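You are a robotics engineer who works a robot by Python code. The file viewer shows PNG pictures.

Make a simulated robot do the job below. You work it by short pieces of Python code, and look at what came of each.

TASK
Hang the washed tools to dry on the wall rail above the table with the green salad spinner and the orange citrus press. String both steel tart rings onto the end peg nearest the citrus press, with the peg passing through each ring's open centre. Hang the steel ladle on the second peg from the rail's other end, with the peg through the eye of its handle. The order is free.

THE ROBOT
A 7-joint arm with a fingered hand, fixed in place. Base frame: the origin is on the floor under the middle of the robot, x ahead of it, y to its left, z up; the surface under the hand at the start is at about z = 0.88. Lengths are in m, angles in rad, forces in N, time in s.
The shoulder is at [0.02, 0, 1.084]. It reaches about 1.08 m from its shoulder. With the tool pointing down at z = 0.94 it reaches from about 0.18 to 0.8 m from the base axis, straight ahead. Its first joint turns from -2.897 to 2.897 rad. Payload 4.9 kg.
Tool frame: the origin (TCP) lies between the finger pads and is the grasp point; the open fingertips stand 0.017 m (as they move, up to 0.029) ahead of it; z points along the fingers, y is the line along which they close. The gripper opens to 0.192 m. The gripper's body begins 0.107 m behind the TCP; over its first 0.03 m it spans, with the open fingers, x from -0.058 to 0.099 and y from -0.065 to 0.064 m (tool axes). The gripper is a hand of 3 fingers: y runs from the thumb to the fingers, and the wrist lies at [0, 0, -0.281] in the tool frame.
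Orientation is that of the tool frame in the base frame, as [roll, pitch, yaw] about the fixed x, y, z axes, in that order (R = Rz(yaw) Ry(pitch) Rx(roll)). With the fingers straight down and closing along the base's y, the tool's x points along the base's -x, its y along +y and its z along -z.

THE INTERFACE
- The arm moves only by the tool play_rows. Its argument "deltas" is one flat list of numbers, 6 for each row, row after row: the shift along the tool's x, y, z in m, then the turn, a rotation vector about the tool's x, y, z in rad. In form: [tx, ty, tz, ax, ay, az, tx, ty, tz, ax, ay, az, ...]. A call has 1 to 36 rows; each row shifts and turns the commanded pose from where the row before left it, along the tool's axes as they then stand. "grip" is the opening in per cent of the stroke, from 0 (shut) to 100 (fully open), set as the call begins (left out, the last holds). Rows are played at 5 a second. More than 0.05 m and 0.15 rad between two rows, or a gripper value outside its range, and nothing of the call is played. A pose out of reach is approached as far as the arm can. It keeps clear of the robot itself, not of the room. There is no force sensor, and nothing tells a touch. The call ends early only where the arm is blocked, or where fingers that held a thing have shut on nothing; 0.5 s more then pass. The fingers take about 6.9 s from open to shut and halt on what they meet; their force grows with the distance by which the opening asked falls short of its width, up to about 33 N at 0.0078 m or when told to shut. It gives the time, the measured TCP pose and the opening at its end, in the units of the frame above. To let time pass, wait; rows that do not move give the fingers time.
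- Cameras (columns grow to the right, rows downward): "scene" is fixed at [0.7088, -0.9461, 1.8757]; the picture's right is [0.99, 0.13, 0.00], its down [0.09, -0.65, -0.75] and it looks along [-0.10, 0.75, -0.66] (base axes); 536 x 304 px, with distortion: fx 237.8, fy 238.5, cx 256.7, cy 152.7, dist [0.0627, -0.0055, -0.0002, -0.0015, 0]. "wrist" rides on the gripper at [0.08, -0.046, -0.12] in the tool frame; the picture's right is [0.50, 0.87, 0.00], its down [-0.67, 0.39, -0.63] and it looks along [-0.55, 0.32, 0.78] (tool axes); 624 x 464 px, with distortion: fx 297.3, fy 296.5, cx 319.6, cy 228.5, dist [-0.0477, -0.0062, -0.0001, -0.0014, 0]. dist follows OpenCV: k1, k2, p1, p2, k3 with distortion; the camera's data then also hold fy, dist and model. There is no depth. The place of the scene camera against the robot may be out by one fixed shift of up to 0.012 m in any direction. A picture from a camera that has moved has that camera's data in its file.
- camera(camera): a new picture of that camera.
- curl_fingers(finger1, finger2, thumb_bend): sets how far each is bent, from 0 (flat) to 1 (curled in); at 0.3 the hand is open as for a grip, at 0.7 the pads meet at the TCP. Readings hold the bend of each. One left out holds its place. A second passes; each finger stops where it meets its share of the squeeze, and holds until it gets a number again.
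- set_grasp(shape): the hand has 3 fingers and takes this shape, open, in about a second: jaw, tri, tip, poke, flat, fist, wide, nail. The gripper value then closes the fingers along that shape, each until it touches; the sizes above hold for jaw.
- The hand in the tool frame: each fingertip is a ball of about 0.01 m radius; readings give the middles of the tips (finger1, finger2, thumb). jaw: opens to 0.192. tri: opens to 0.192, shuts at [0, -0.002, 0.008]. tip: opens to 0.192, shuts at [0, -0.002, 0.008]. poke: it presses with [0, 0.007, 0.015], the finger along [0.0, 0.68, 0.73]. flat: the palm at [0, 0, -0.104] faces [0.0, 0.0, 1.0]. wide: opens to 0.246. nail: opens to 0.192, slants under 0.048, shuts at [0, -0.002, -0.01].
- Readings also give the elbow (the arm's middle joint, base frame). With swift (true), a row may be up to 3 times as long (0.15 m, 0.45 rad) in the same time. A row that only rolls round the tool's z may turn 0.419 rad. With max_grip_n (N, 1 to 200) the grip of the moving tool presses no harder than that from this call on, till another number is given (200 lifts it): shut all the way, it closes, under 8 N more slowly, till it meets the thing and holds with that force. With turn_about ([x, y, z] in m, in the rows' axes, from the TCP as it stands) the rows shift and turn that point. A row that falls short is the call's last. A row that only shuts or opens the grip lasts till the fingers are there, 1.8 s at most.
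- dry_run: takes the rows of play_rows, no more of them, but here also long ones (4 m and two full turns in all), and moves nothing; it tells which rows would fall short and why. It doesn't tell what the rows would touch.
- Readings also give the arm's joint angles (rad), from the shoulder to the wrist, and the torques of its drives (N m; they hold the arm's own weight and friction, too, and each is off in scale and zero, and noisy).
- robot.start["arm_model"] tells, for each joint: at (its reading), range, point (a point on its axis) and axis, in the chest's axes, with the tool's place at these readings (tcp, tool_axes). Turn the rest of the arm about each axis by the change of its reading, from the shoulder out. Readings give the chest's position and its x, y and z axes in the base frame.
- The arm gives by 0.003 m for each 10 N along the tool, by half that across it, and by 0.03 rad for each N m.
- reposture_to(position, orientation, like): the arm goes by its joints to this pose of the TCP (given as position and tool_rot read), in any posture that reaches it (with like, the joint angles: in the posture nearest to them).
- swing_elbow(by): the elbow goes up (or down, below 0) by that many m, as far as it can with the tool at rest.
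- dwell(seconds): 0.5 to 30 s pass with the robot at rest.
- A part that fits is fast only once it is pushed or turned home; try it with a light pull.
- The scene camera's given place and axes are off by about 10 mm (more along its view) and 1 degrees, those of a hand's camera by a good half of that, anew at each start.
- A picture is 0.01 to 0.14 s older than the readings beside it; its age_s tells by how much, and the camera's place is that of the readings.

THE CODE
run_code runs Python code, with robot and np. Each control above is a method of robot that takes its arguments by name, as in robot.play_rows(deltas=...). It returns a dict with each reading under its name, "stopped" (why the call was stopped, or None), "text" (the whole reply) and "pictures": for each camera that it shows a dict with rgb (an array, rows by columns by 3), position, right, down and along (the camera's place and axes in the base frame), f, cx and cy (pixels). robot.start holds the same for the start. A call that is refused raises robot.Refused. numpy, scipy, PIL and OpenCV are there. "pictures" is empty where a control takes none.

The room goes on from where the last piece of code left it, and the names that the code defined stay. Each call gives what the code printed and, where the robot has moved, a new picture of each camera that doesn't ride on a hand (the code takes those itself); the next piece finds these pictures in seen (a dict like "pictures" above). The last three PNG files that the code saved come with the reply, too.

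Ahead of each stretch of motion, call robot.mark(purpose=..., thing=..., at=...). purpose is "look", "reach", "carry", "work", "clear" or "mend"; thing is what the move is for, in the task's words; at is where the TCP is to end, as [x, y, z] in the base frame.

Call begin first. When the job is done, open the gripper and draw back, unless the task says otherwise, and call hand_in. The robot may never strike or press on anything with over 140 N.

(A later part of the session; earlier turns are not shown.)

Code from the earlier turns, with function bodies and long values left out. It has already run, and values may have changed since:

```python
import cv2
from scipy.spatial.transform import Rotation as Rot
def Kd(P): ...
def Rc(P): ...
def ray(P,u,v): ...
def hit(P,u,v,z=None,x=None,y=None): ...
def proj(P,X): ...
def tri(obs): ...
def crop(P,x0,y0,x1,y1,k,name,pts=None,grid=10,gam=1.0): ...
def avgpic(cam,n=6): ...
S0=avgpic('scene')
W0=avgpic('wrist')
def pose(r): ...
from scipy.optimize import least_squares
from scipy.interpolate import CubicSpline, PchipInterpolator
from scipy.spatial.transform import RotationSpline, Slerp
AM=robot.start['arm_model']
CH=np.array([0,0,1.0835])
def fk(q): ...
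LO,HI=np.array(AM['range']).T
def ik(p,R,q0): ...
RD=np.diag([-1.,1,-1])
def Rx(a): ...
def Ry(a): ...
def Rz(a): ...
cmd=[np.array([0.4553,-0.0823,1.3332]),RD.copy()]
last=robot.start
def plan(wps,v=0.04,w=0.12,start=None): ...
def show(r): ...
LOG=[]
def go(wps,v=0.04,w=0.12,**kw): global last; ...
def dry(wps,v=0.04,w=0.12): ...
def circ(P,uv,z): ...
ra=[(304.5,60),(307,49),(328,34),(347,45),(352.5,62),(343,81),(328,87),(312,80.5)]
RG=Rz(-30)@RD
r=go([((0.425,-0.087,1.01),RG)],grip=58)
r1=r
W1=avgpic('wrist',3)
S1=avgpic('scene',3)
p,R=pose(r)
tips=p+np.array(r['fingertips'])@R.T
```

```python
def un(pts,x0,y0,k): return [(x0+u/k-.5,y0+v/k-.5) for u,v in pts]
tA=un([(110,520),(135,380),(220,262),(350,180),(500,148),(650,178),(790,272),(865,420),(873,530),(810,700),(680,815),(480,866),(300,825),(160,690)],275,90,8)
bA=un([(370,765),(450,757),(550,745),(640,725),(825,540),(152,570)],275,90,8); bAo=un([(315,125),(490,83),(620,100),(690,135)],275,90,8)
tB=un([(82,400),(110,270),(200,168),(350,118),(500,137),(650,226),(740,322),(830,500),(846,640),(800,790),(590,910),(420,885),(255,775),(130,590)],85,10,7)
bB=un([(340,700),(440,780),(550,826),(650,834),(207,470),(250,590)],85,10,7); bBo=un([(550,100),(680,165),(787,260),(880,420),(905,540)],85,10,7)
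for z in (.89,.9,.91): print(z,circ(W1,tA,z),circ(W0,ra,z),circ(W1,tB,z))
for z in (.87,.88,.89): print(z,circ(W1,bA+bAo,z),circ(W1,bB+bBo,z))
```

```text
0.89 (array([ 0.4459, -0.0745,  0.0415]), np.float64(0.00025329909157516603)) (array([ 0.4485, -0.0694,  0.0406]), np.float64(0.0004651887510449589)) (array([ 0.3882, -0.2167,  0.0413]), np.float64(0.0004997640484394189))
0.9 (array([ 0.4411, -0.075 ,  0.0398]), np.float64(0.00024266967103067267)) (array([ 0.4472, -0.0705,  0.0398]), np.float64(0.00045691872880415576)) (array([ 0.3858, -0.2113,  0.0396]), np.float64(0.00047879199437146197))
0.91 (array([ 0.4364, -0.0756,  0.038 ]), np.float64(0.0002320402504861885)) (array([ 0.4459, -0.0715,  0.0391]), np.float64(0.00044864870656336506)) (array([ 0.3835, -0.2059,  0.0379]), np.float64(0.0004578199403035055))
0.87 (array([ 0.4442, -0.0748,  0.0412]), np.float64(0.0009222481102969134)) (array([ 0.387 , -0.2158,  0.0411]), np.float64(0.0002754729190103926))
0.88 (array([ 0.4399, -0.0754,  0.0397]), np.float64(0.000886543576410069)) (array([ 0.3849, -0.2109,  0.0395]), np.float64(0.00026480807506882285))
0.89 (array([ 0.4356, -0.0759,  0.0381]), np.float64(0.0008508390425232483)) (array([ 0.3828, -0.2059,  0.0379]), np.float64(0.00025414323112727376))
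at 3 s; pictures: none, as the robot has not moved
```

```python
robot.mark(purpose='reach',thing='first steel tart ring',at=[0.441,-0.072,0.9005])
r=go([((0.439,-0.074,0.935),RG),((0.441,-0.072,0.9005),RG)],v=0.025)
W2=avgpic('wrist',2)
crop(W2,0,0,624,464,2,'a.png',grid=50)
```

```text
t 4.5 stop None p [ 0.4416 -0.0719  0.8994] err [ 0.0006  0.0001 -0.0011] [-0.005   0.0006  0.003 ] open 0.1112 
 tips [[0.0561, 0.0336, 0.0084], [-0.0562, 0.0316, 0.0077], [0.0006, -0.0644, 0.0078]] bend [0.47, 0.47, 0.47] 
 q [0.005, -0.089, 0.4, 1.969, -0.005, 0.866, -1.052] tq [1.4, -13.75, -16.47, -11.36, -0.86, 0.12, 0.09]
at 4 s; pictures: scene, a.png
```

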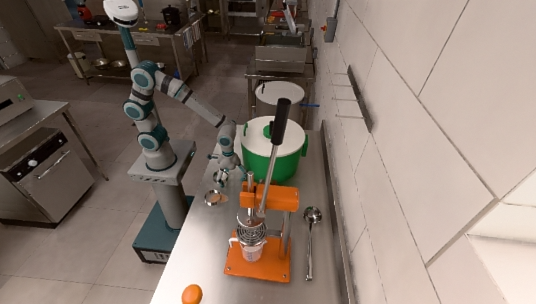

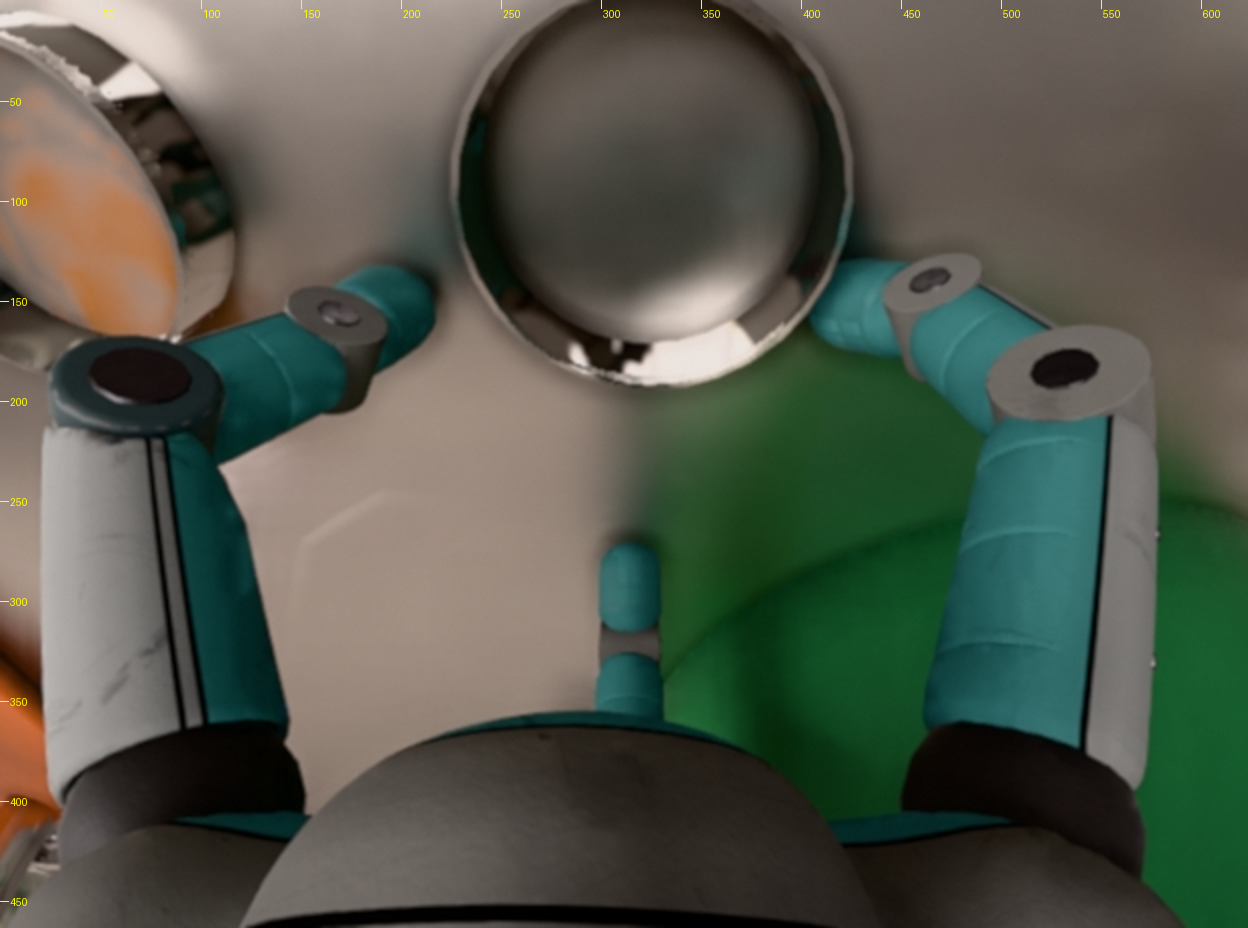

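```python
tA2=un([(455,190),(475,100),(530,28),(760,20),(825,88),(850,180),(825,280),(760,355),(660,385),(560,360),(485,290)],0,0,2)
for z in (.895,.9,.905): print(z,circ(W2,tA2,z))
p,R=pose(r);tips=p+np.array(r['fingertips'])@R.T
print(W2['position'],tips,proj(W2,tips))
for u,v in ((194,155),(314.5,286),(428,152)): print(hit(W2,u,v,z=.892))
```

```text
0.895 (array([ 0.3872, -0.0696,  0.0392]), np.float64(0.0003282636755133376))
0.9 (array([ 0.3857, -0.0697,  0.0377]), np.float64(0.00031493046367283103))
0.905 (array([ 0.3841, -0.0698,  0.0361]), np.float64(0.000301597251832318))
[ 0.3492 -0.0717  1.0181] [[ 0.4096 -0.0149  0.8907]
 [ 0.5061 -0.0725  0.8917]
 [ 0.409  -0.1275  0.8919]] [[442.2567 157.9378]
 [318.5663 291.7928]
 [199.4739 156.3771]]
[ 0.4083 -0.1298  0.892 ]
[ 0.4998 -0.0751  0.892 ]
[ 0.4062 -0.0228  0.892 ]
at 4 s; pictures: none, as the robot has not moved
```

```python
S2=avgpic('scene',4);W2b=avgpic('wrist',2)
crop(S2,185,140,265,215,12,'a.png',proj(S2,tips));crop(W2b,0,0,624,464,2,'b.png',grid=50)
```

```text
at 4 s; pictures: a.png, b.png
```

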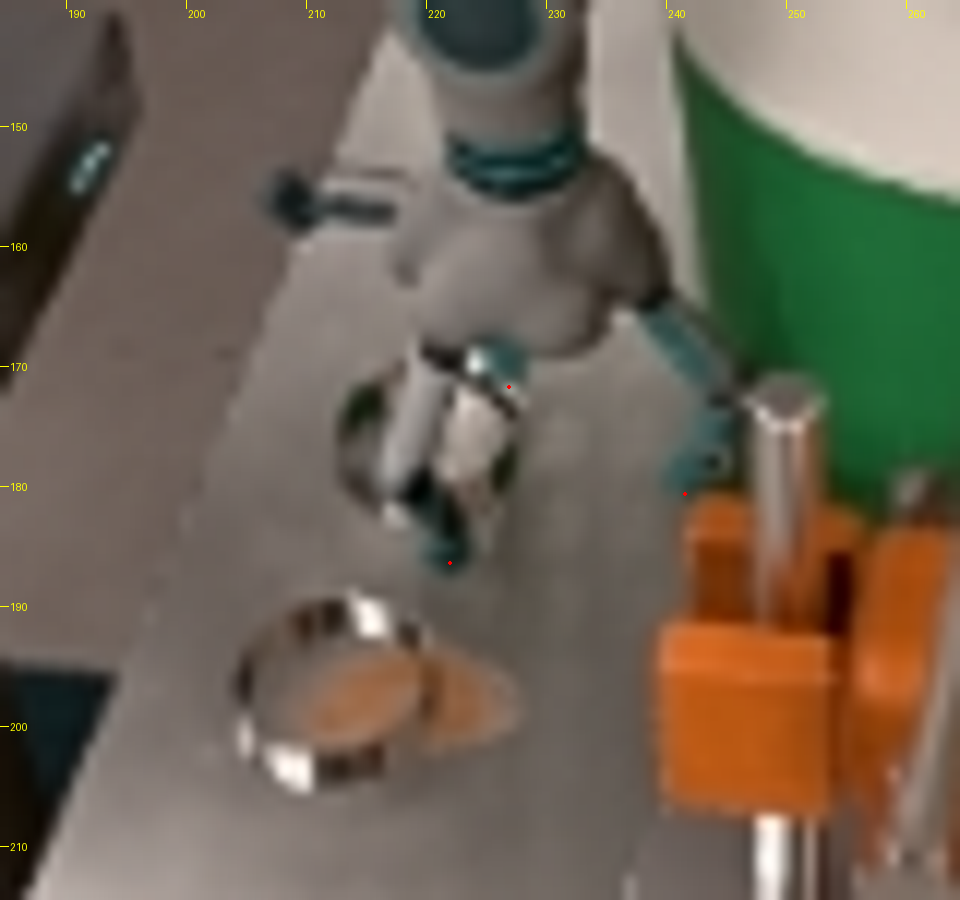

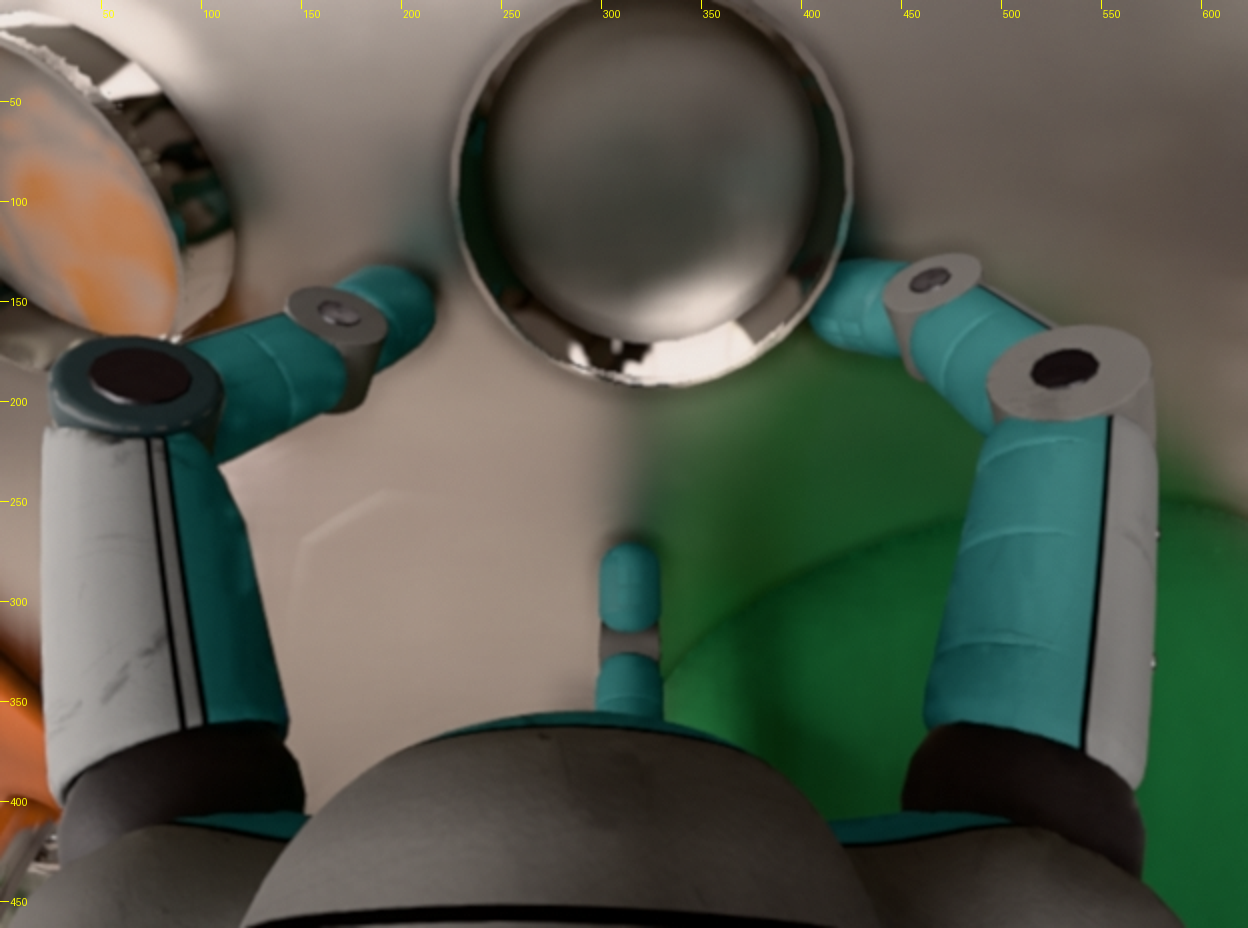

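```python
robot.mark(purpose='mend',thing='first steel tart ring',at=[0.388,-0.066,0.8995])
r=go([((0.434,-0.071,0.925),RG),((0.395,-0.067,0.925),RG),((0.388,-0.066,0.8995),RG)],v=0.022)
r3=r;W3=avgpic('wrist',2)
crop(W3,0,0,624,464,2,'a.png',grid=50)
```

```text
t 6.2 stop None p [ 0.3878 -0.0669  0.9002] err [-0.0002 -0.0009  0.0007] [-0.0041  0.0001  0.003 ] open 0.1112 
 tips [[0.0561, 0.0336, 0.0084], [-0.056, 0.0335, 0.008], [0.0006, -0.0644, 0.0078]] bend [0.47, 0.47, 0.47] 
 q [-0.007, -0.241, 0.408, 2.128, -0.005, 0.846, -1.04] tq [1.07, -9.53, -14.93, -11.44, -0.88, 0.17, 0.11]
at 6 s; pictures: scene, a.png
```

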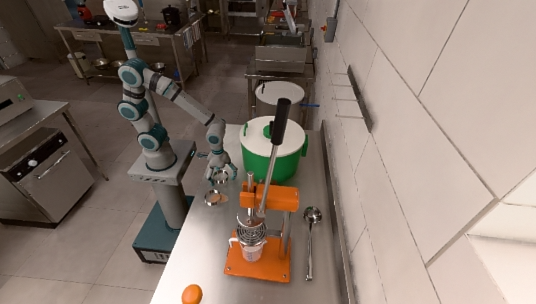

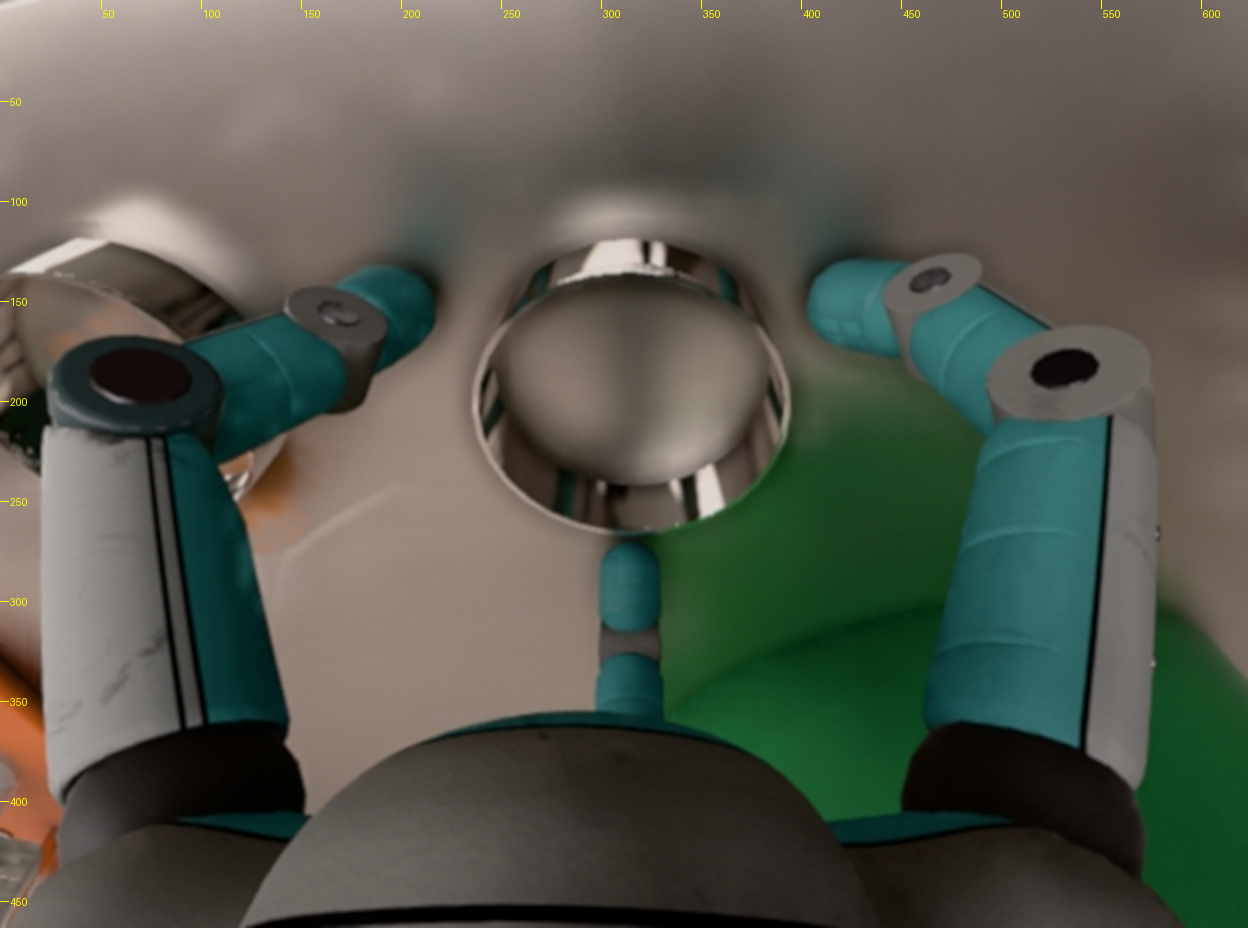

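```python
def ridge(P,pts,n=60,wd=3,sign=1):
    e=cv2.fitEllipse(np.array(pts,np.float32)); return e
tA3=un([(476,400),(492,345),(550,290),(630,273),(720,292),(770,340),(788,400),(770,465),(715,516),(635,534),(550,517),(495,470)],0,0,2)
for z in (.885,.89,.895,.9): print(z,circ(W2,tA2,z),circ(W3,tA3,z))
print(W3['position'],W2['position'],W2b['position'])
```

```text
0.885 (array([ 0.3903, -0.0694,  0.0424]), np.float64(0.0003549300991943515)) (array([ 0.3936, -0.069 ,  0.0438]), np.float64(0.0005562474148594836))
0.89 (array([ 0.3887, -0.0695,  0.0408]), np.float64(0.00034159688735384237)) (array([ 0.39  , -0.0689,  0.0421]), np.float64(0.0005355536866281024))
0.895 (array([ 0.3872, -0.0696,  0.0392]), np.float64(0.0003282636755133376)) (array([ 0.3864, -0.0688,  0.0405]), np.float64(0.0005148599583967203))
0.9 (array([ 0.3857, -0.0697,  0.0377]), np.float64(0.00031493046367283103)) (array([ 0.3827, -0.0687,  0.0389]), np.float64(0.0004941662301653449))
[ 0.2964 -0.0665  1.0194] [ 0.3492 -0.0717  1.0181] [ 0.3492 -0.0717  1.0181]
at 6 s; pictures: none, as the robot has not moved
```

```python
robot.mark(purpose='reach',thing='first steel tart ring',at=[0.388,-0.066,0.8985])
r=go([((0.388,-0.066,0.8985),RG)],grip=0,max_grip_n=15)
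r4=r;W4=avgpic('wrist',2)
crop(W4,0,0,624,464,2,'a.png',grid=50)
```

```text
t 8.3 stop None p [ 0.3866 -0.0663  0.8986] err [-0.0014 -0.0003  0.0001] [-0.0041  0.0001  0.003 ] open 0.0786 
 tips [[0.0443, 0.0255, 0.0069], [-0.0392, 0.0224, 0.0073], [0.0001, -0.0479, 0.0071]] bend [0.53, 0.56, 0.54] 
 q [-0.007, -0.241, 0.41, 2.131, -0.003, 0.843, -1.04] tq [1.16, -9.42, -15.18, -11.72, -0.95, 0.19, 0.16]
at 8 s; pictures: scene, a.png
```

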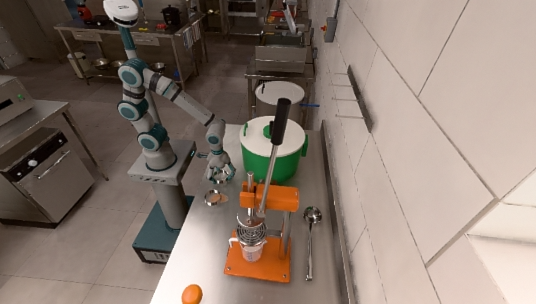

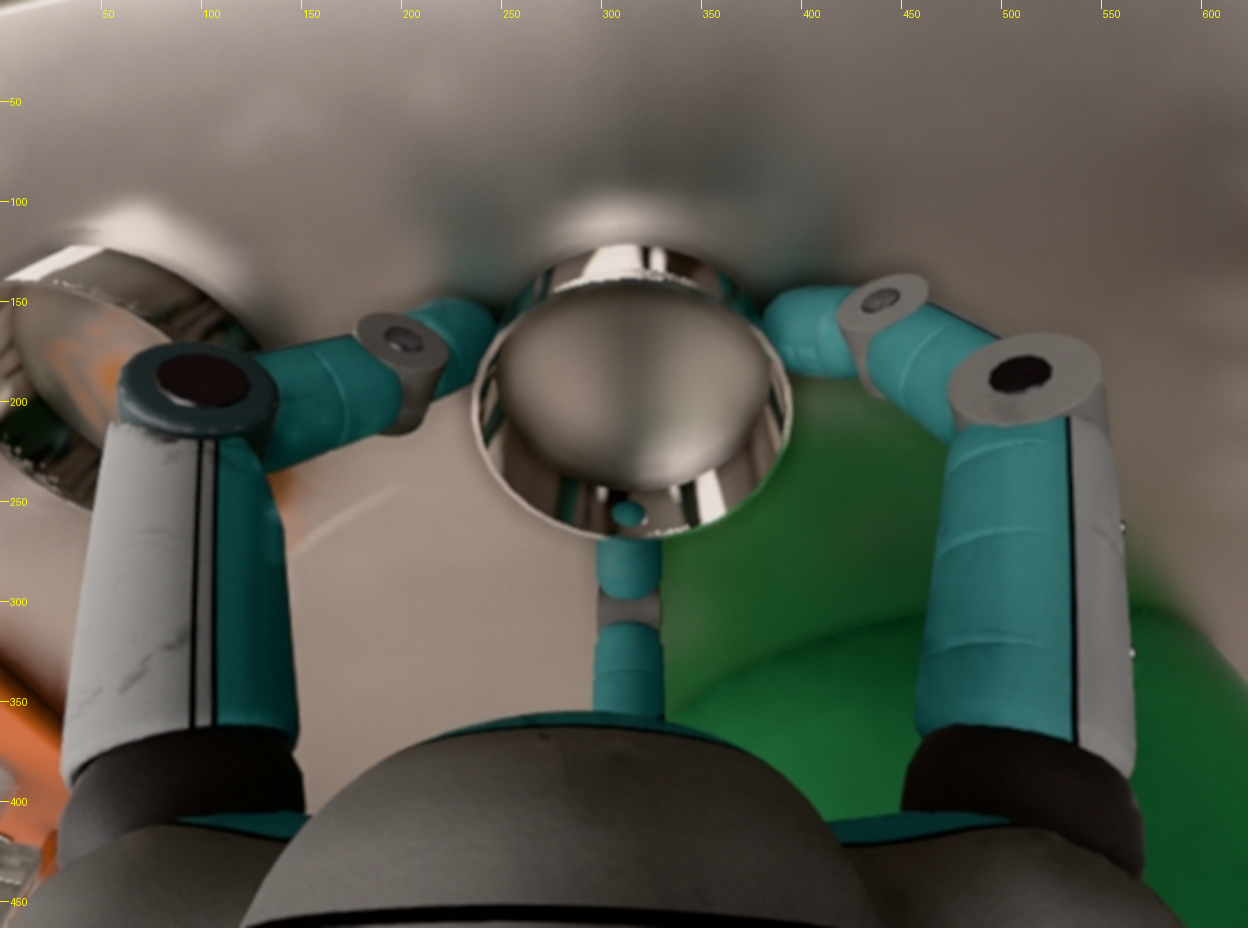

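```python
RH=Ry(-90)@RG
wps=[((0.392,-0.075,0.98),RG),((0.52,-0.17,1.22),Ry(-40)@RG),((0.76,-0.205,1.41),Ry(-80)@RG)]
dry(wps)
robot.mark(purpose='carry',thing='first steel tart ring',at=[0.93,-0.21,1.40])
r=go(wps)
r5=r;W5=avgpic('wrist',3);S5=avgpic('scene',3)
crop(W5,0,0,624,464,2,'a.png',grid=50)
p,R=pose(r);tips=p+np.array(r['fingertips'])@R.T
crop(S5,270,70,380,150,10,'b.png',proj(S5,tips));print(proj(S5,tips),W5['position'])
```

```text
19 every row is in reach
fingertips at the last pose, as now bent (base frame): [[0.763, -0.16, 1.384], [0.775, -0.205, 1.453], [0.763, -0.247, 1.386]]
t 12.7 stop None p [ 0.761  -0.2046  1.41  ] err [0.001  0.0004 0.    ] [ 0.0008  0.0025 -0.0015] open 0.0782 
 tips [[0.0443, 0.0255, 0.0069], [-0.038, 0.0226, 0.0068], [0.0001, -0.0479, 0.0071]] bend [0.53, 0.56, 0.54] 
 q [0.332, 0.037, 0.185, 1.255, 0.885, 0.426, -1.946] tq [0.96, -19.21, -20.24, -15.82, -0.17, -1.04, 0.09]
[[298.7196 116.7095]
 [304.5803 106.7591]
 [298.7741 129.5351]] [ 0.6263 -0.205   1.3399]
at 13 s; pictures: scene, a.png, b.png
```

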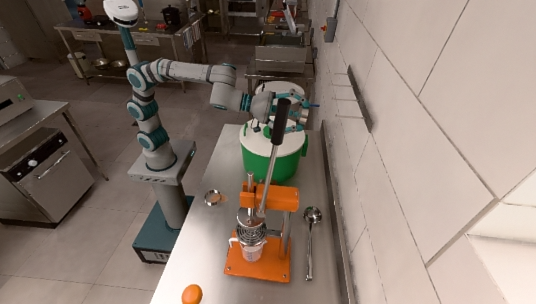

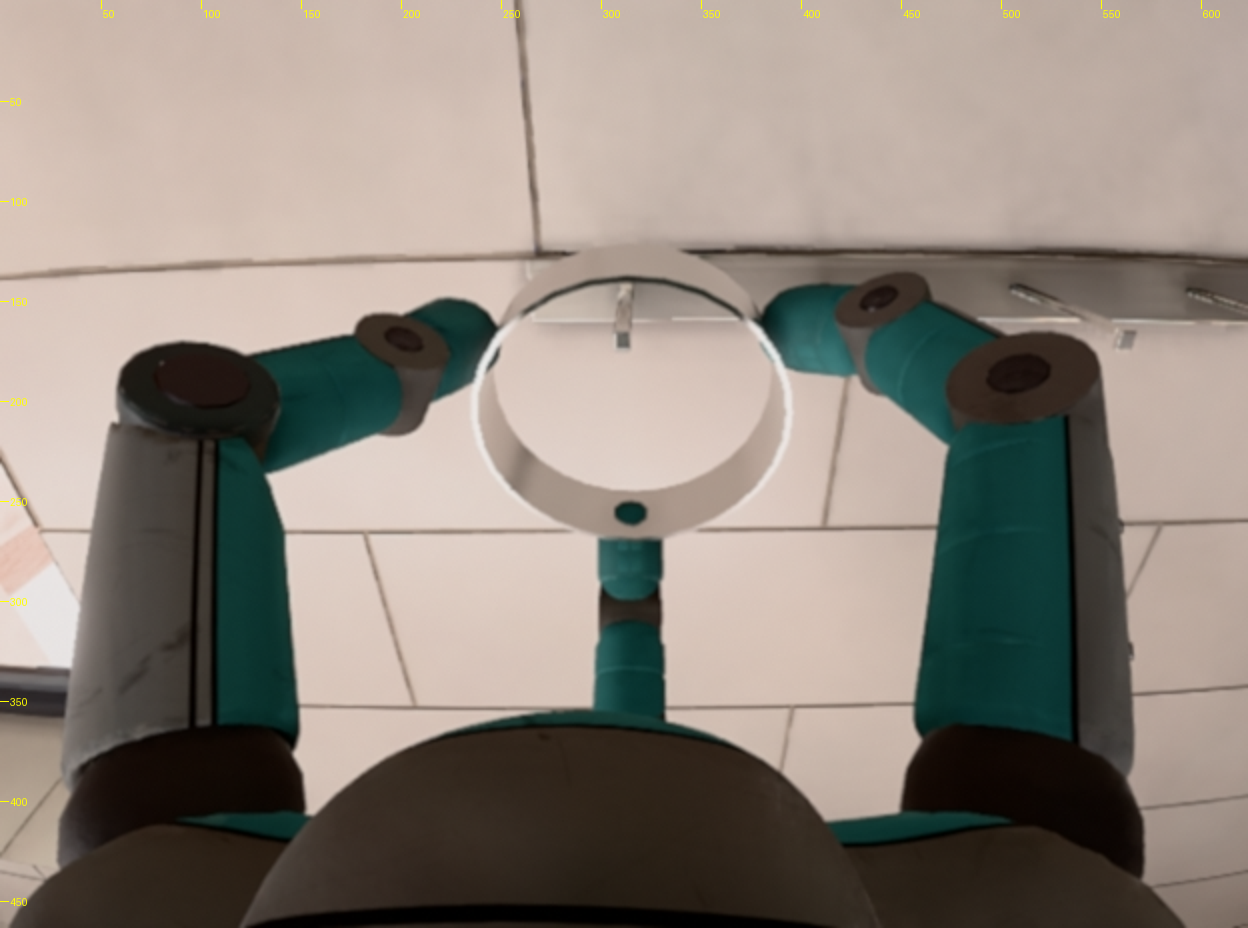

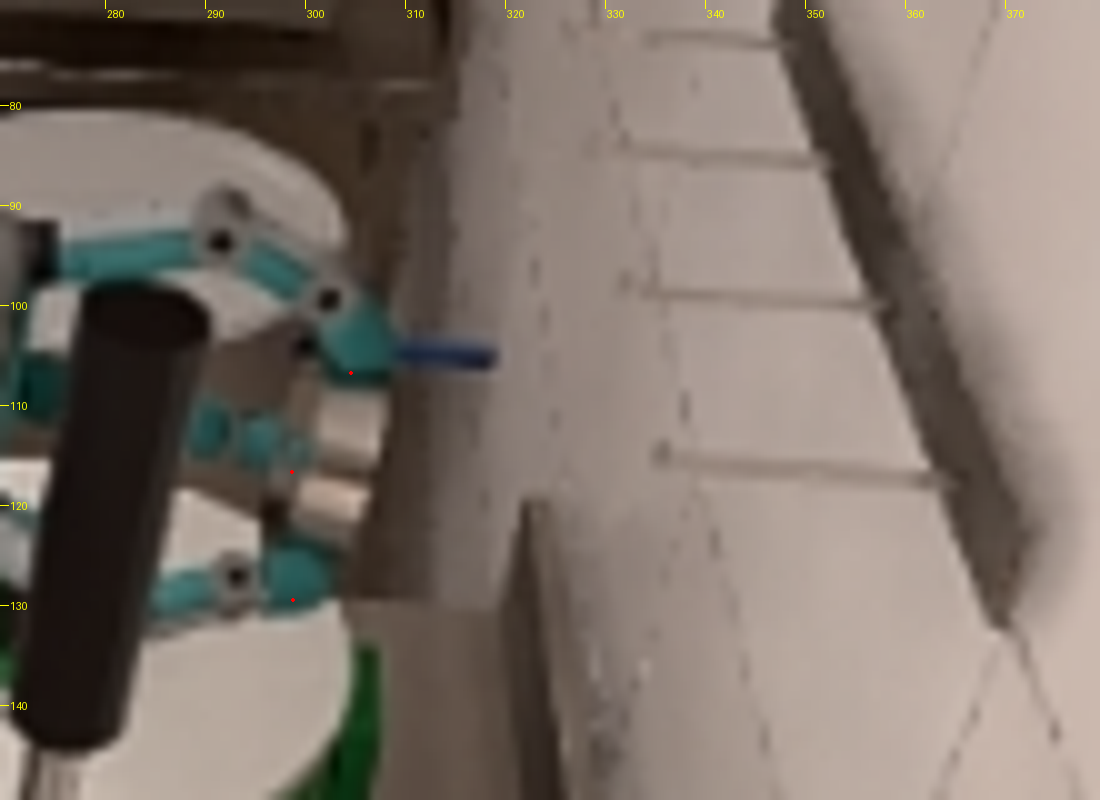

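```python
crop(W5,250,115,350,185,11,'a.png');crop(W5,490,115,624,185,9,'b.png');crop(W5,225,110,410,280,6,'c.png')
```

```text
at 13 s; pictures: a.png, b.png, c.png
```

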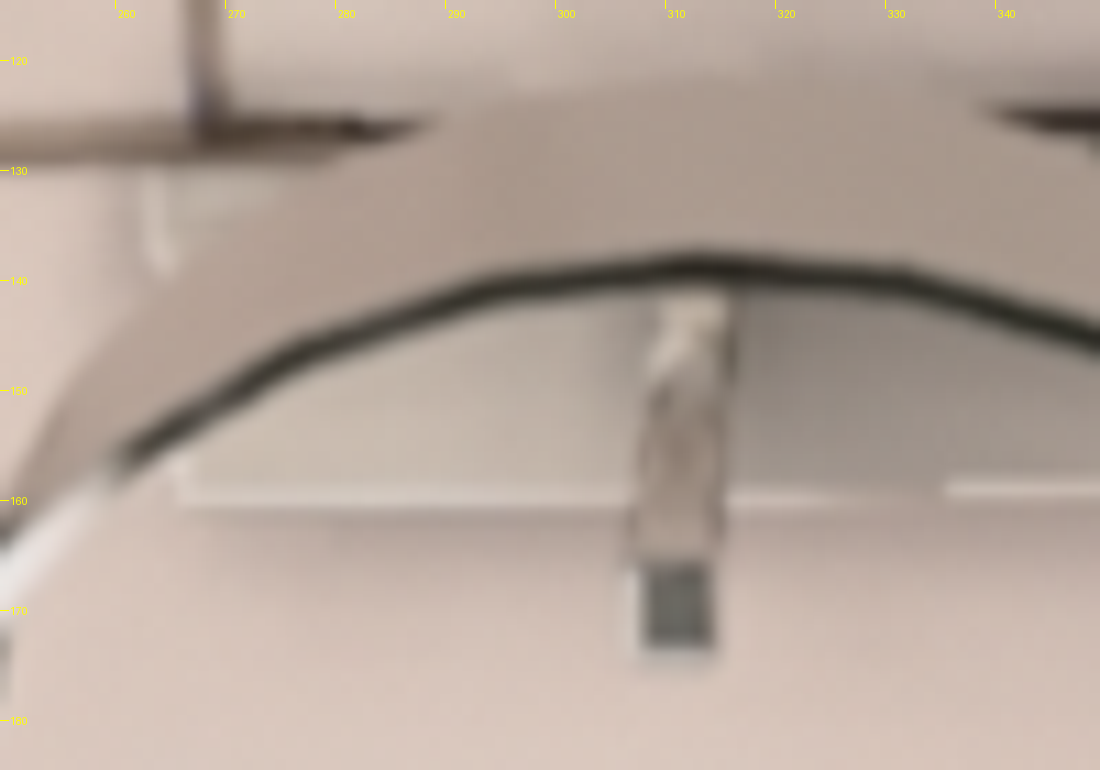

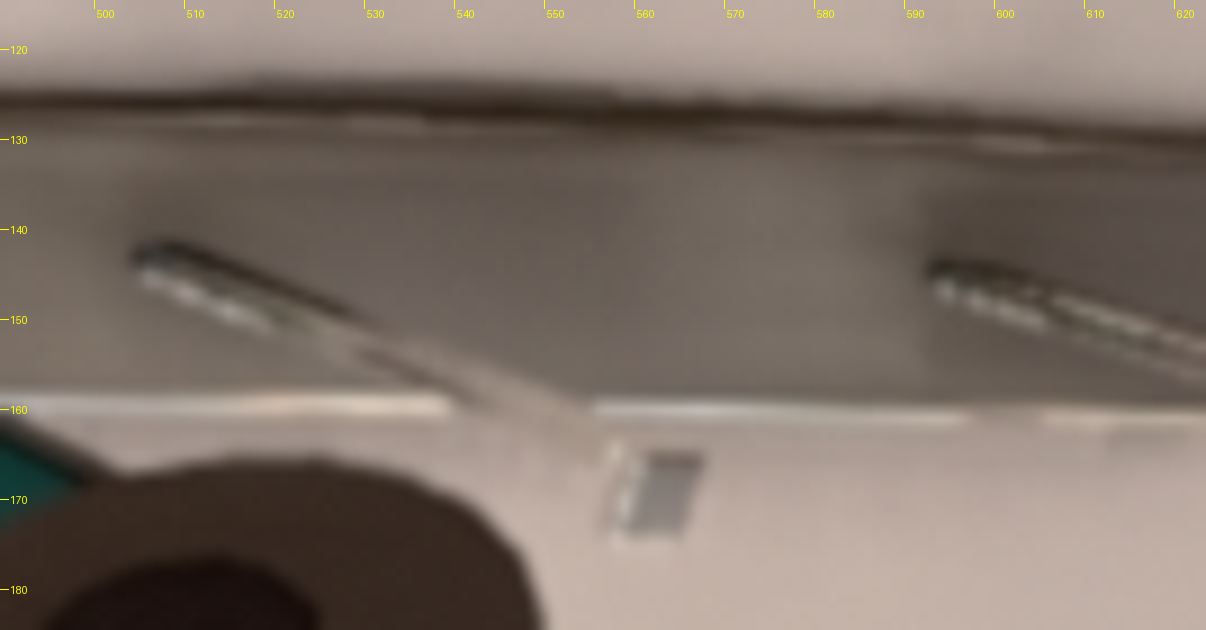

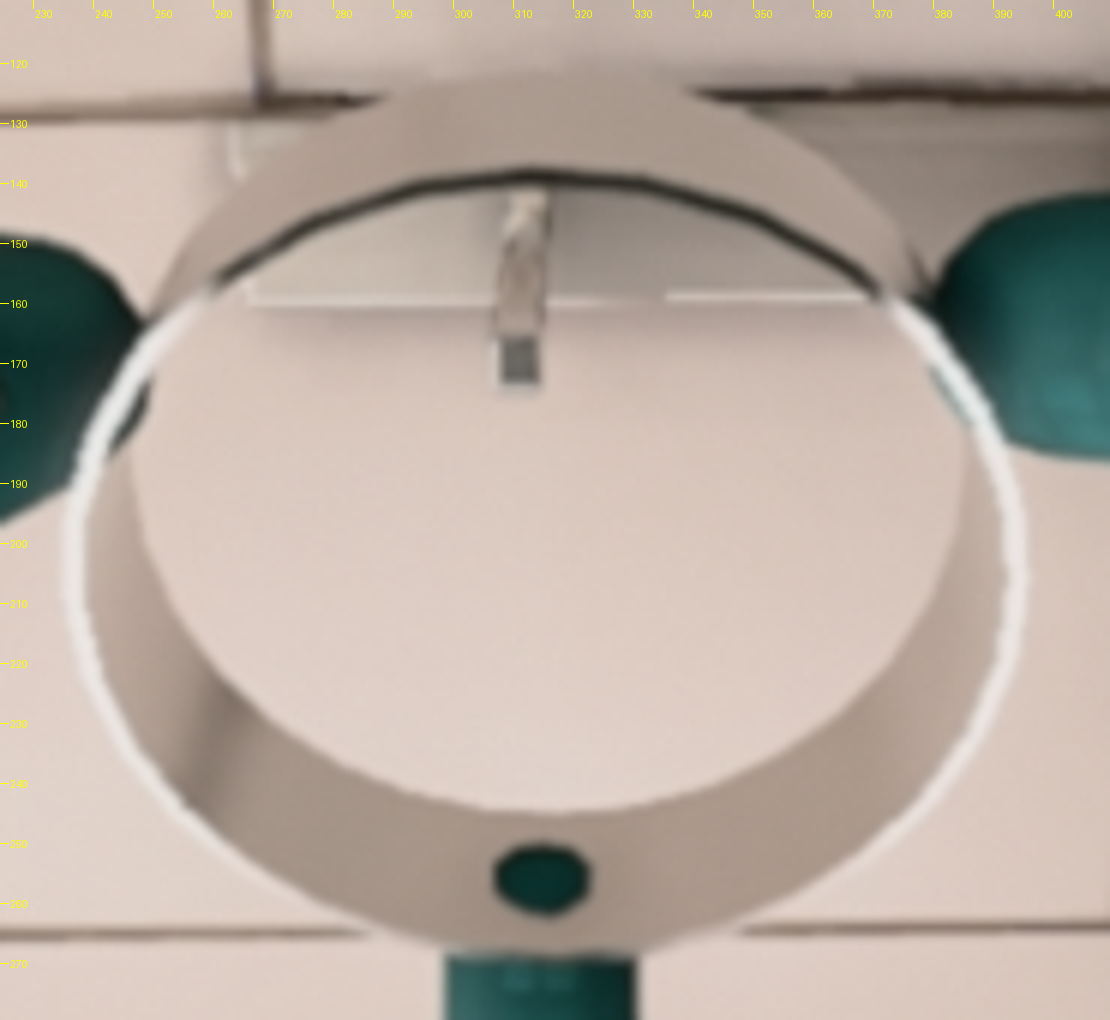

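```python
PICS=dict(W0=W0,W1=W1,W2=W2,W3=W3,W4=W4,W5=W5)
def wt(r): p,R=pose(r); return p+np.array(r['fingertips'])@R.T
KN=[(wt(robot.start)[0],207.5,103),(wt(robot.start)[1],248.3,106),(wt(robot.start)[2],219.2,124.9),(wt(r1)[0],221,157.3),(wt(r1)[1],237.2,166.3),(wt(r1)[2],215.7,172.5),(wt(r5)[1],305.4,104.2),(wt(r5)[2],299.6,126.8)]
PT=dict(p4tip=[('S',335.6,115),('W5',311,169.7)],p4base=[('S',364.8,117.7),('W5',312.5,143.8)],p2tip=[('S',328.7,84),('W5',563,169.7)],p2base=[('S',352.7,85.8),('W5',507.5,143.8)],p1base=[('S',348.7,74),('W5',595.5,145.5)],
 railtop=[('S',372,121.5),('W5',265.5,160.3)],railbot=[('S',369,132.5),('W5',262.7,128)],
 tc=[('S',224,123.4),('W0',583,134.5)],bs=[('S',322,119.6),('W0',392.5,337.5)])
tA5=un([(75,570),(95,440),(160,330),(300,220),(420,186),(535,174),(650,186),(760,222),(915,320),(990,440),(1017,570),(985,710),(890,845),(750,925),(350,920),(215,835),(115,705)],225,110,6)
CI=dict(A0=[('W0',ra,2.),('W1',tA,1.)],B=[('W1',tB,1.)],A1=[('W2',tA2,1.),('W3',tA3,1.)])
CS=dict(A0=(229.6,177.5),B=(212.4,197.2))
def corr(P,c,e=None):
    Q=dict(P);R=Rc(P);pos=P['position']+R@c[:3];R=R@Rot.from_rotvec(c[3:]).as_matrix()
    if e is not None: pos=pos+e[:3];R=Rot.from_rotvec(e[3:]).as_matrix()@R
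    Q.update(position=pos,right=R[:,0],down=R[:,1],along=R[:,2]);return Q
tp=(np.array(r4['fingertips'])+np.array(r5['fingertips']))/2
cc=least_squares(lambda c:np.linalg.norm(tp[:,:2]-c[:2],axis=1)-c[2],[0,0,.05]).x;print(cc)
# nominal camera in tool frame
Ms=[(pose(r_)[1].T@(P['position']-pose(r_)[0]),pose(r_)[1].T@Rc(P)) for r_,P in((robot.start,W0),(r1,W1),(r3,W3),(r4,W4),(r5,W5))]
print([m[0] for m in Ms]); Rm=Rot.from_matrix([m[1] for m in Ms]).mean().as_matrix();print(Rm.T)
WT=dict(W0);WT.update(position=np.array([.08,-.0462,-.12]),right=Rm[:,0],down=Rm[:,1],along=Rm[:,2])
EXTRA=[]
def BA():
    global cS,cW,X,CAM,SC,WTc
    pn=list(PICS);xn=list(PT);cn=list(CI)
    x0=np.r_[np.zeros(12+6*len(pn)),np.ravel([tri([(S0 if c=='S' else PICS[c],u,v) for c,u,v in PT[n]])[0] for n in xn]),[.44,-.072,.386,-.21,.386,-.068],.04,.9,-.002]
    def unp(x):
        C={n:corr(PICS[n],x[6:12],x[12+6*i:18+6*i]) for i,n in enumerate(pn)};C['S']=corr(S0,x[:6]);k=12+6*len(pn)
        return C,{n:x[k+3*i:k+3*i+3] for i,n in enumerate(xn)},x[k+3*len(xn):]
    def f(x):
        C,X,y=unp(x);rr,zt,zh=y[-3:]
        o=[x[:3]/.012,x[3:6]/.015,x[6:9]/.005,x[9:12]/.009,(x[12:12+6*len(pn)].reshape(-1,6)/([.0007]*3+[.002]*3)).ravel(),[(zt-.9)/.003,(zt+zh-.8985)/.001]]
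        for Xk,u,v in KN:o.append((proj(C['S'],Xk)[0]-[u,v])/.6)
        for n in xn:
            for c,u,v in PT[n]:o.append((proj(C[c],X[n])[0]-[u,v])/(.5 if c=='S' else .7))
        for i,n in enumerate(cn):
            for c,uv,s in CI[n]:
                H=np.array([hit(C[c],u,v,z=zt) for u,v in uv]);o.append((np.linalg.norm(H[:,:2]-y[2*i:2*i+2],axis=1)-rr)/(.0007*s))
            if n in CS:o.append((proj(C['S'],[*y[2*i:2*i+2],zt-.0105])[0]-CS[n])/.5)
        T=corr(WT,x[6:12]);H=np.array([hit(T,u,v,z=zh) for u,v in tA5]);o.append((np.linalg.norm(H[:,:2]-cc[:2],axis=1)-rr)/.002)
        h=hit(T,314.8,255.8,z=.0073);d=np.array([-.866,.5]);o.append([(h[:2]@[.5,.866])/.0007,(np.linalg.norm(h[:2]-cc[:2])-rr+.001)/.001])
        o.append([(X['p4base'][2]-X['p2base'][2])/.001,(X['p1base'][2]-X['p2base'][2])/.001,(X['p4tip'][2]-X['p2tip'][2])/.001])
        for g in EXTRA:o.append(g(C,X,T))
        return np.concatenate([np.ravel(a) for a in o])
    s=least_squares(f,x0,loss='soft_l1',f_scale=2,x_scale=.01);CAM,X,y=unp(s.x);cS,cW=s.x[:6],s.x[6:12];SC=CAM['S'];WTc=corr(WT,cW)
    print('cost',s.cost,len(s.fun),'cS',cS,'cW',cW,'rings',y)
    for n in xn:print(n,X[n],[(proj(CAM[c],X[n])[0]-[u,v]).round(1).tolist() for c,u,v in PT[n]])
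BA()
```

```text
[ 0.0037 -0.0001  0.048 ]
[array([ 0.0816, -0.0461, -0.1184]), array([ 0.0788, -0.0467, -0.1176]), array([ 0.0793, -0.0455, -0.1192]), array([ 0.0792, -0.047 , -0.1198]), array([ 0.08  , -0.0469, -0.1202])]
[[ 0.5001  0.866  -0.0006]
 [-0.6721  0.3877 -0.6309]
 [-0.5461  0.3159  0.7759]]
cost 17.293955066352567 187 cS [-0.005   0.0043  0.0081 -0.004   0.0045  0.0027] cW [ 0.0039  0.005  -0.0073  0.0157 -0.0038  0.0069] rings [ 0.4389 -0.0711  0.3813 -0.2109  0.3849 -0.0656  0.0406  0.9007 -0.0025]
p4tip [ 0.8819 -0.2098  1.4208] [[-0.1, -0.1], [-0.0, -0.2]]
p4base [ 0.9781 -0.2105  1.4179] [[-0.0, -0.2], [-0.1, -0.2]]
p2tip [0.8809 0.0285 1.4205] [[0.1, 0.0], [0.0, 0.1]]
p2base [0.9772 0.0275 1.4177] [[0.1, 0.1], [0.0, 0.1]]
p1base [0.9786 0.1474 1.4175] [[-0.0, -0.1], [-0.0, 0.0]]
railtop [ 0.9821 -0.2691  1.4391] [[0.0, 0.5], [0.2, 0.3]]
railbot [ 0.9848 -0.2697  1.4001] [[0.0, -0.2], [-0.1, -0.1]]
tc [0.2848 0.4494 0.8868] [[0.0, -0.0], [-0.0, -0.0]]
bs [0.9663 0.4611 0.9707] [[0.0, -0.1], [-0.0, -0.1]]
at 13 s; pictures: none, as the robot has not moved
```

```python
wps=[((0.85,-0.212,1.414),RH),((0.91,-0.212,1.410),RH),((0.947,-0.212,1.394),RH)]
dry(wps)
robot.mark(purpose='carry',thing='first steel tart ring',at=[0.947,-0.212,1.387])
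r=go(wps,v=0.025)
r6=r;W6=avgpic('wrist',3);S6=avgpic('scene',3)
crop(W6,0,0,624,464,2,'a.png',proj(corr(W6,cW),[X['p4tip'],X['p4base']]),grid=50)
crop(S6,300,80,390,150,10,'b.png',proj(SC,wt(r)));crop(W6,225,150,410,370,5,'c.png')
```

```text
7 every row is in reach
fingertips at the last pose, as now bent (base frame): [[0.954, -0.167, 1.369], [0.954, -0.211, 1.439], [0.954, -0.253, 1.371]]
t 15.2 stop None p [ 0.9488 -0.2117  1.3942] err [0.0018 0.0003 0.0002] [ 0.0032  0.0016 -0.0026] open 0.0783 
 tips [[0.0442, 0.026, 0.0071], [-0.0394, 0.0221, 0.0068], [0.0001, -0.0479, 0.0071]] bend [0.53, 0.56, 0.54] 
 q [0.258, 0.661, 0.082, 0.642, 0.955, 0.316, -1.974] tq [1.0, -30.42, -23.49, -14.94, -0.08, -1.02, 0.04]
at 15 s; pictures: scene, a.png, b.png, c.png
```

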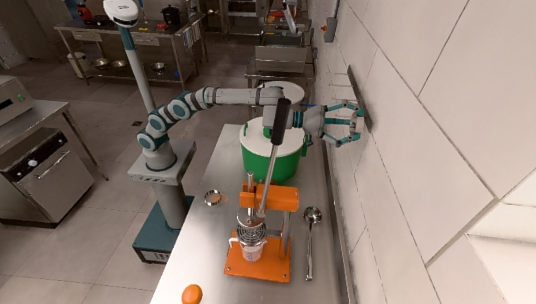

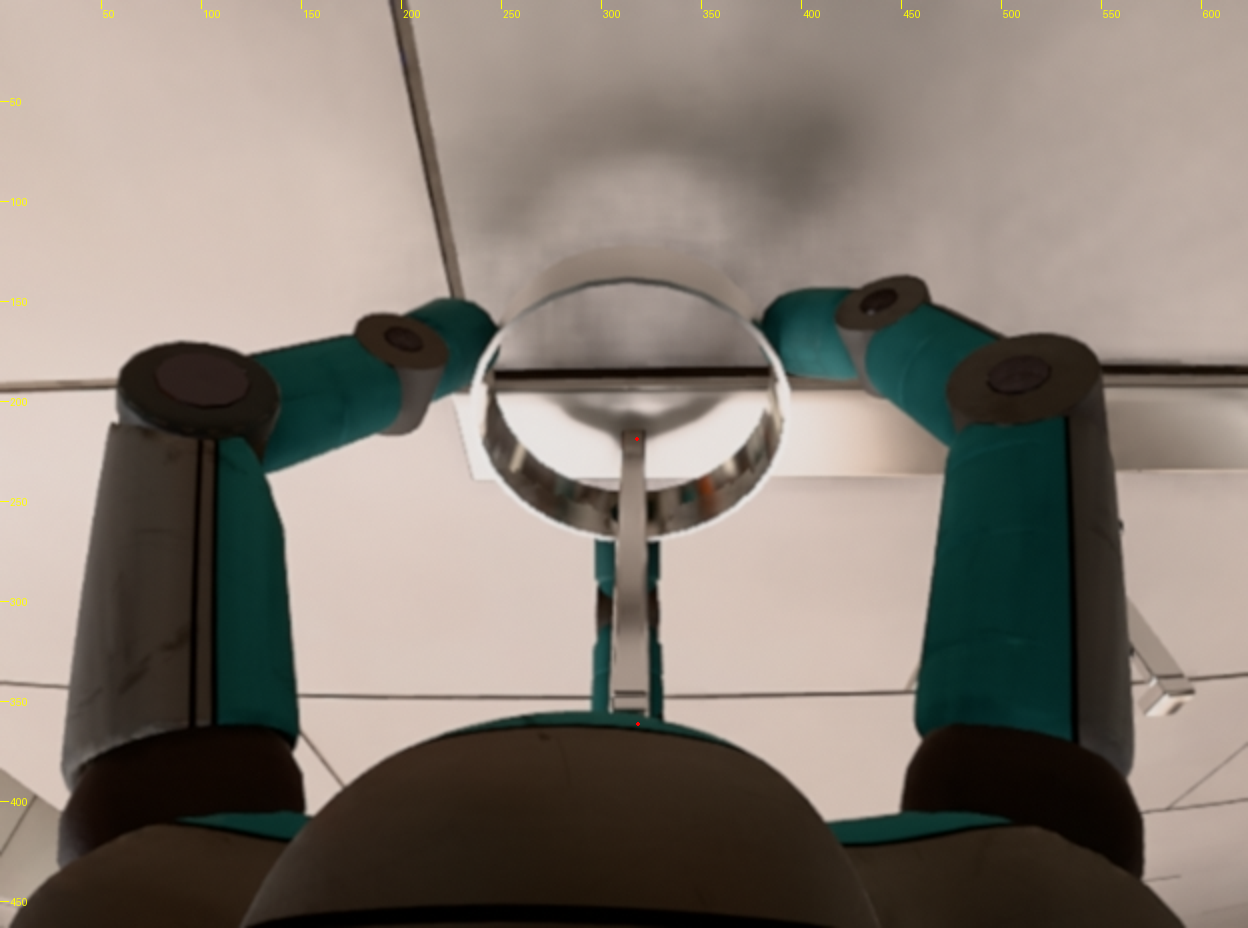

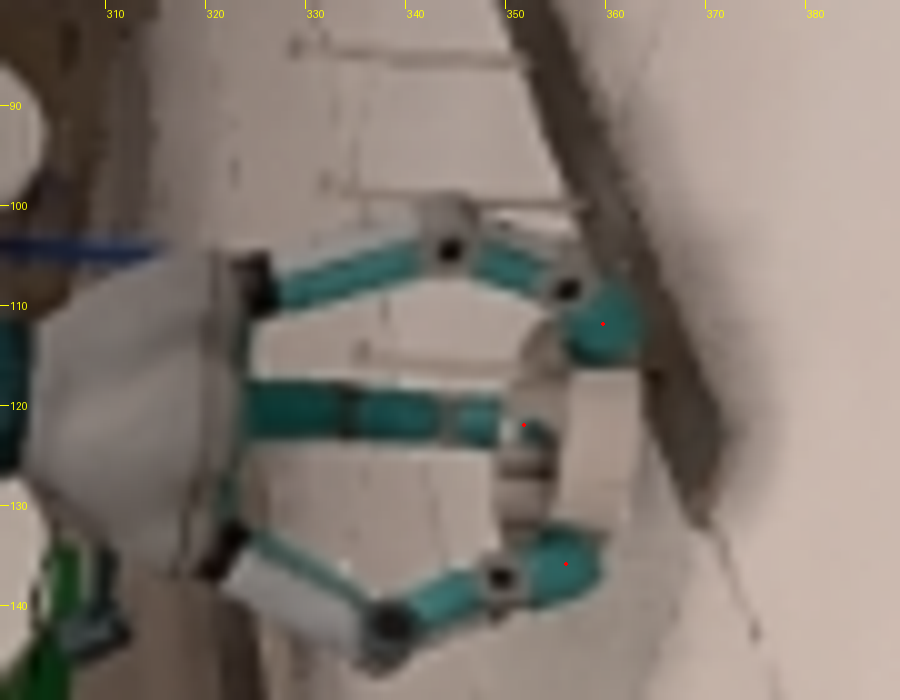

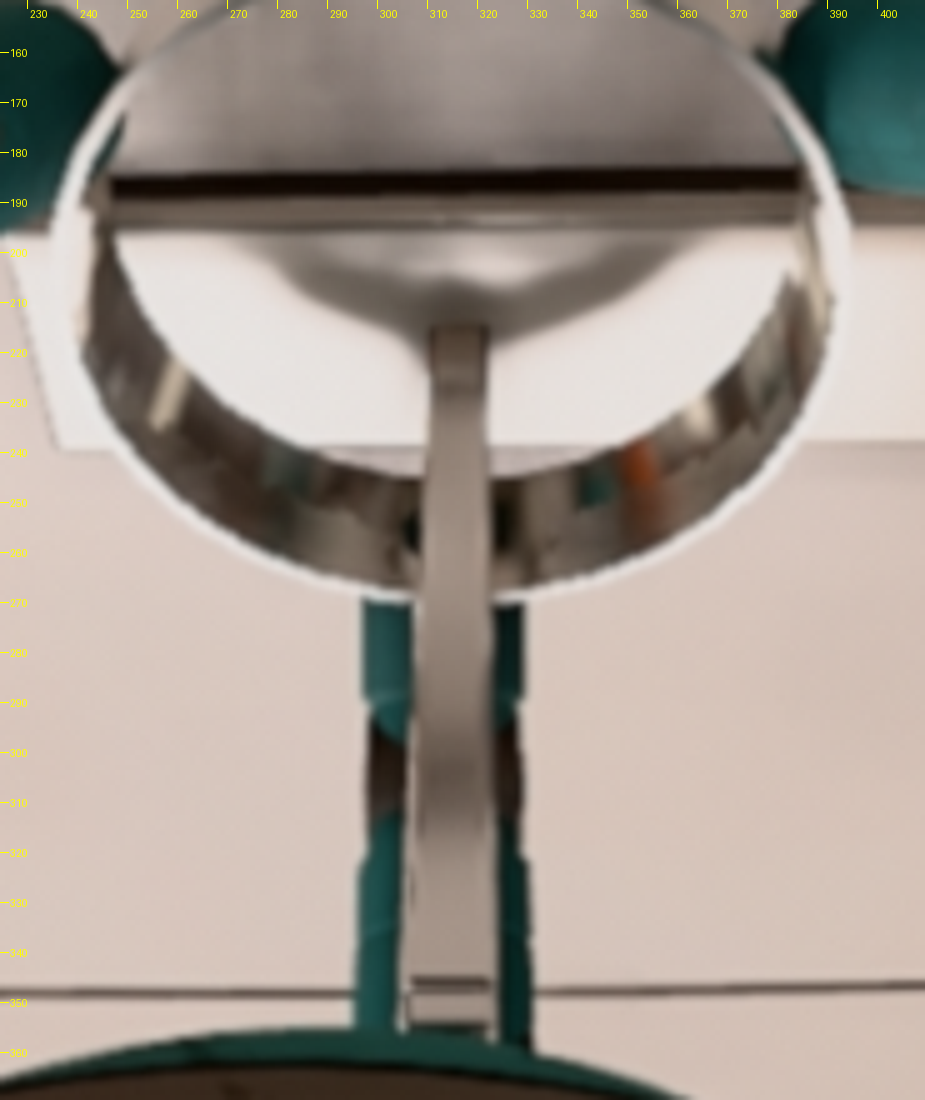

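```python
crop(W6,555,300,615,370,12,'a.png')
PICS['W6']=W6
PT['p4tip']=[('S',335.0,115),('W5',311,169.9),('W6',314.3,350.7)]
PT['p4base']+=[('W6',316.3,218.6)];PT['railtop']+=[('W6',236.5,239.3)]
PT['p3tip']=[('S',331.4,98.3),('W6',586,351.5)];PT['p2tip'][0]=('S',328.2,84)
KN+=[(wt(r6)[1],359.9,111.7),(wt(r6)[2],356,135.8)]
EXTRA.append(lambda C,X,T:np.r_[(X['p3tip']-(X['p2tip']+X['p4tip'])/2)/.0005,(X['p2tip']-X['p2base']-X['p4tip']+X['p4base'])/.0005])
BA()
```

```text
cost 28.877581821791534 213 cS [-0.0016  0.0061  0.0078 -0.0024  0.0015  0.0021] cW [ 0.0047  0.0054 -0.0094  0.0149 -0.0081  0.0067] rings [ 0.4388 -0.0716  0.3806 -0.2122  0.3845 -0.0654  0.0409  0.9014 -0.0031]
p4tip [ 0.8844 -0.2109  1.4205] [[1.1, 0.0], [-0.5, -1.6], [0.5, 1.1]]
p4base [ 0.9792 -0.2116  1.4186] [[0.2, -0.3], [-0.2, 0.2], [-0.2, -0.6]]
p2tip [0.8787 0.0269 1.4202] [[0.0, 0.2], [-0.2, 0.0]]
p2base [0.9738 0.026  1.4182] [[-0.7, 0.1], [0.5, 0.7]]
p1base [0.978  0.1467 1.418 ] [[-0.1, -0.2], [-0.1, -0.0]]
railtop [ 0.9823 -0.2701  1.4395] [[-0.0, 0.5], [0.5, 0.5], [-0.2, -0.1]]
railbot [ 0.9852 -0.271   1.4   ] [[0.0, -0.1], [-0.0, -0.0]]
tc [0.2866 0.4416 0.8944] [[0.2, -0.1], [-0.0, -0.1]]
bs [0.9635 0.4557 0.9754] [[0.1, -0.2], [-0.1, -0.2]]
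p3tip [ 0.881  -0.0918  1.4203] [[0.2, -0.2], [-0.2, -0.3]]
at 15 s; pictures: a.png
```

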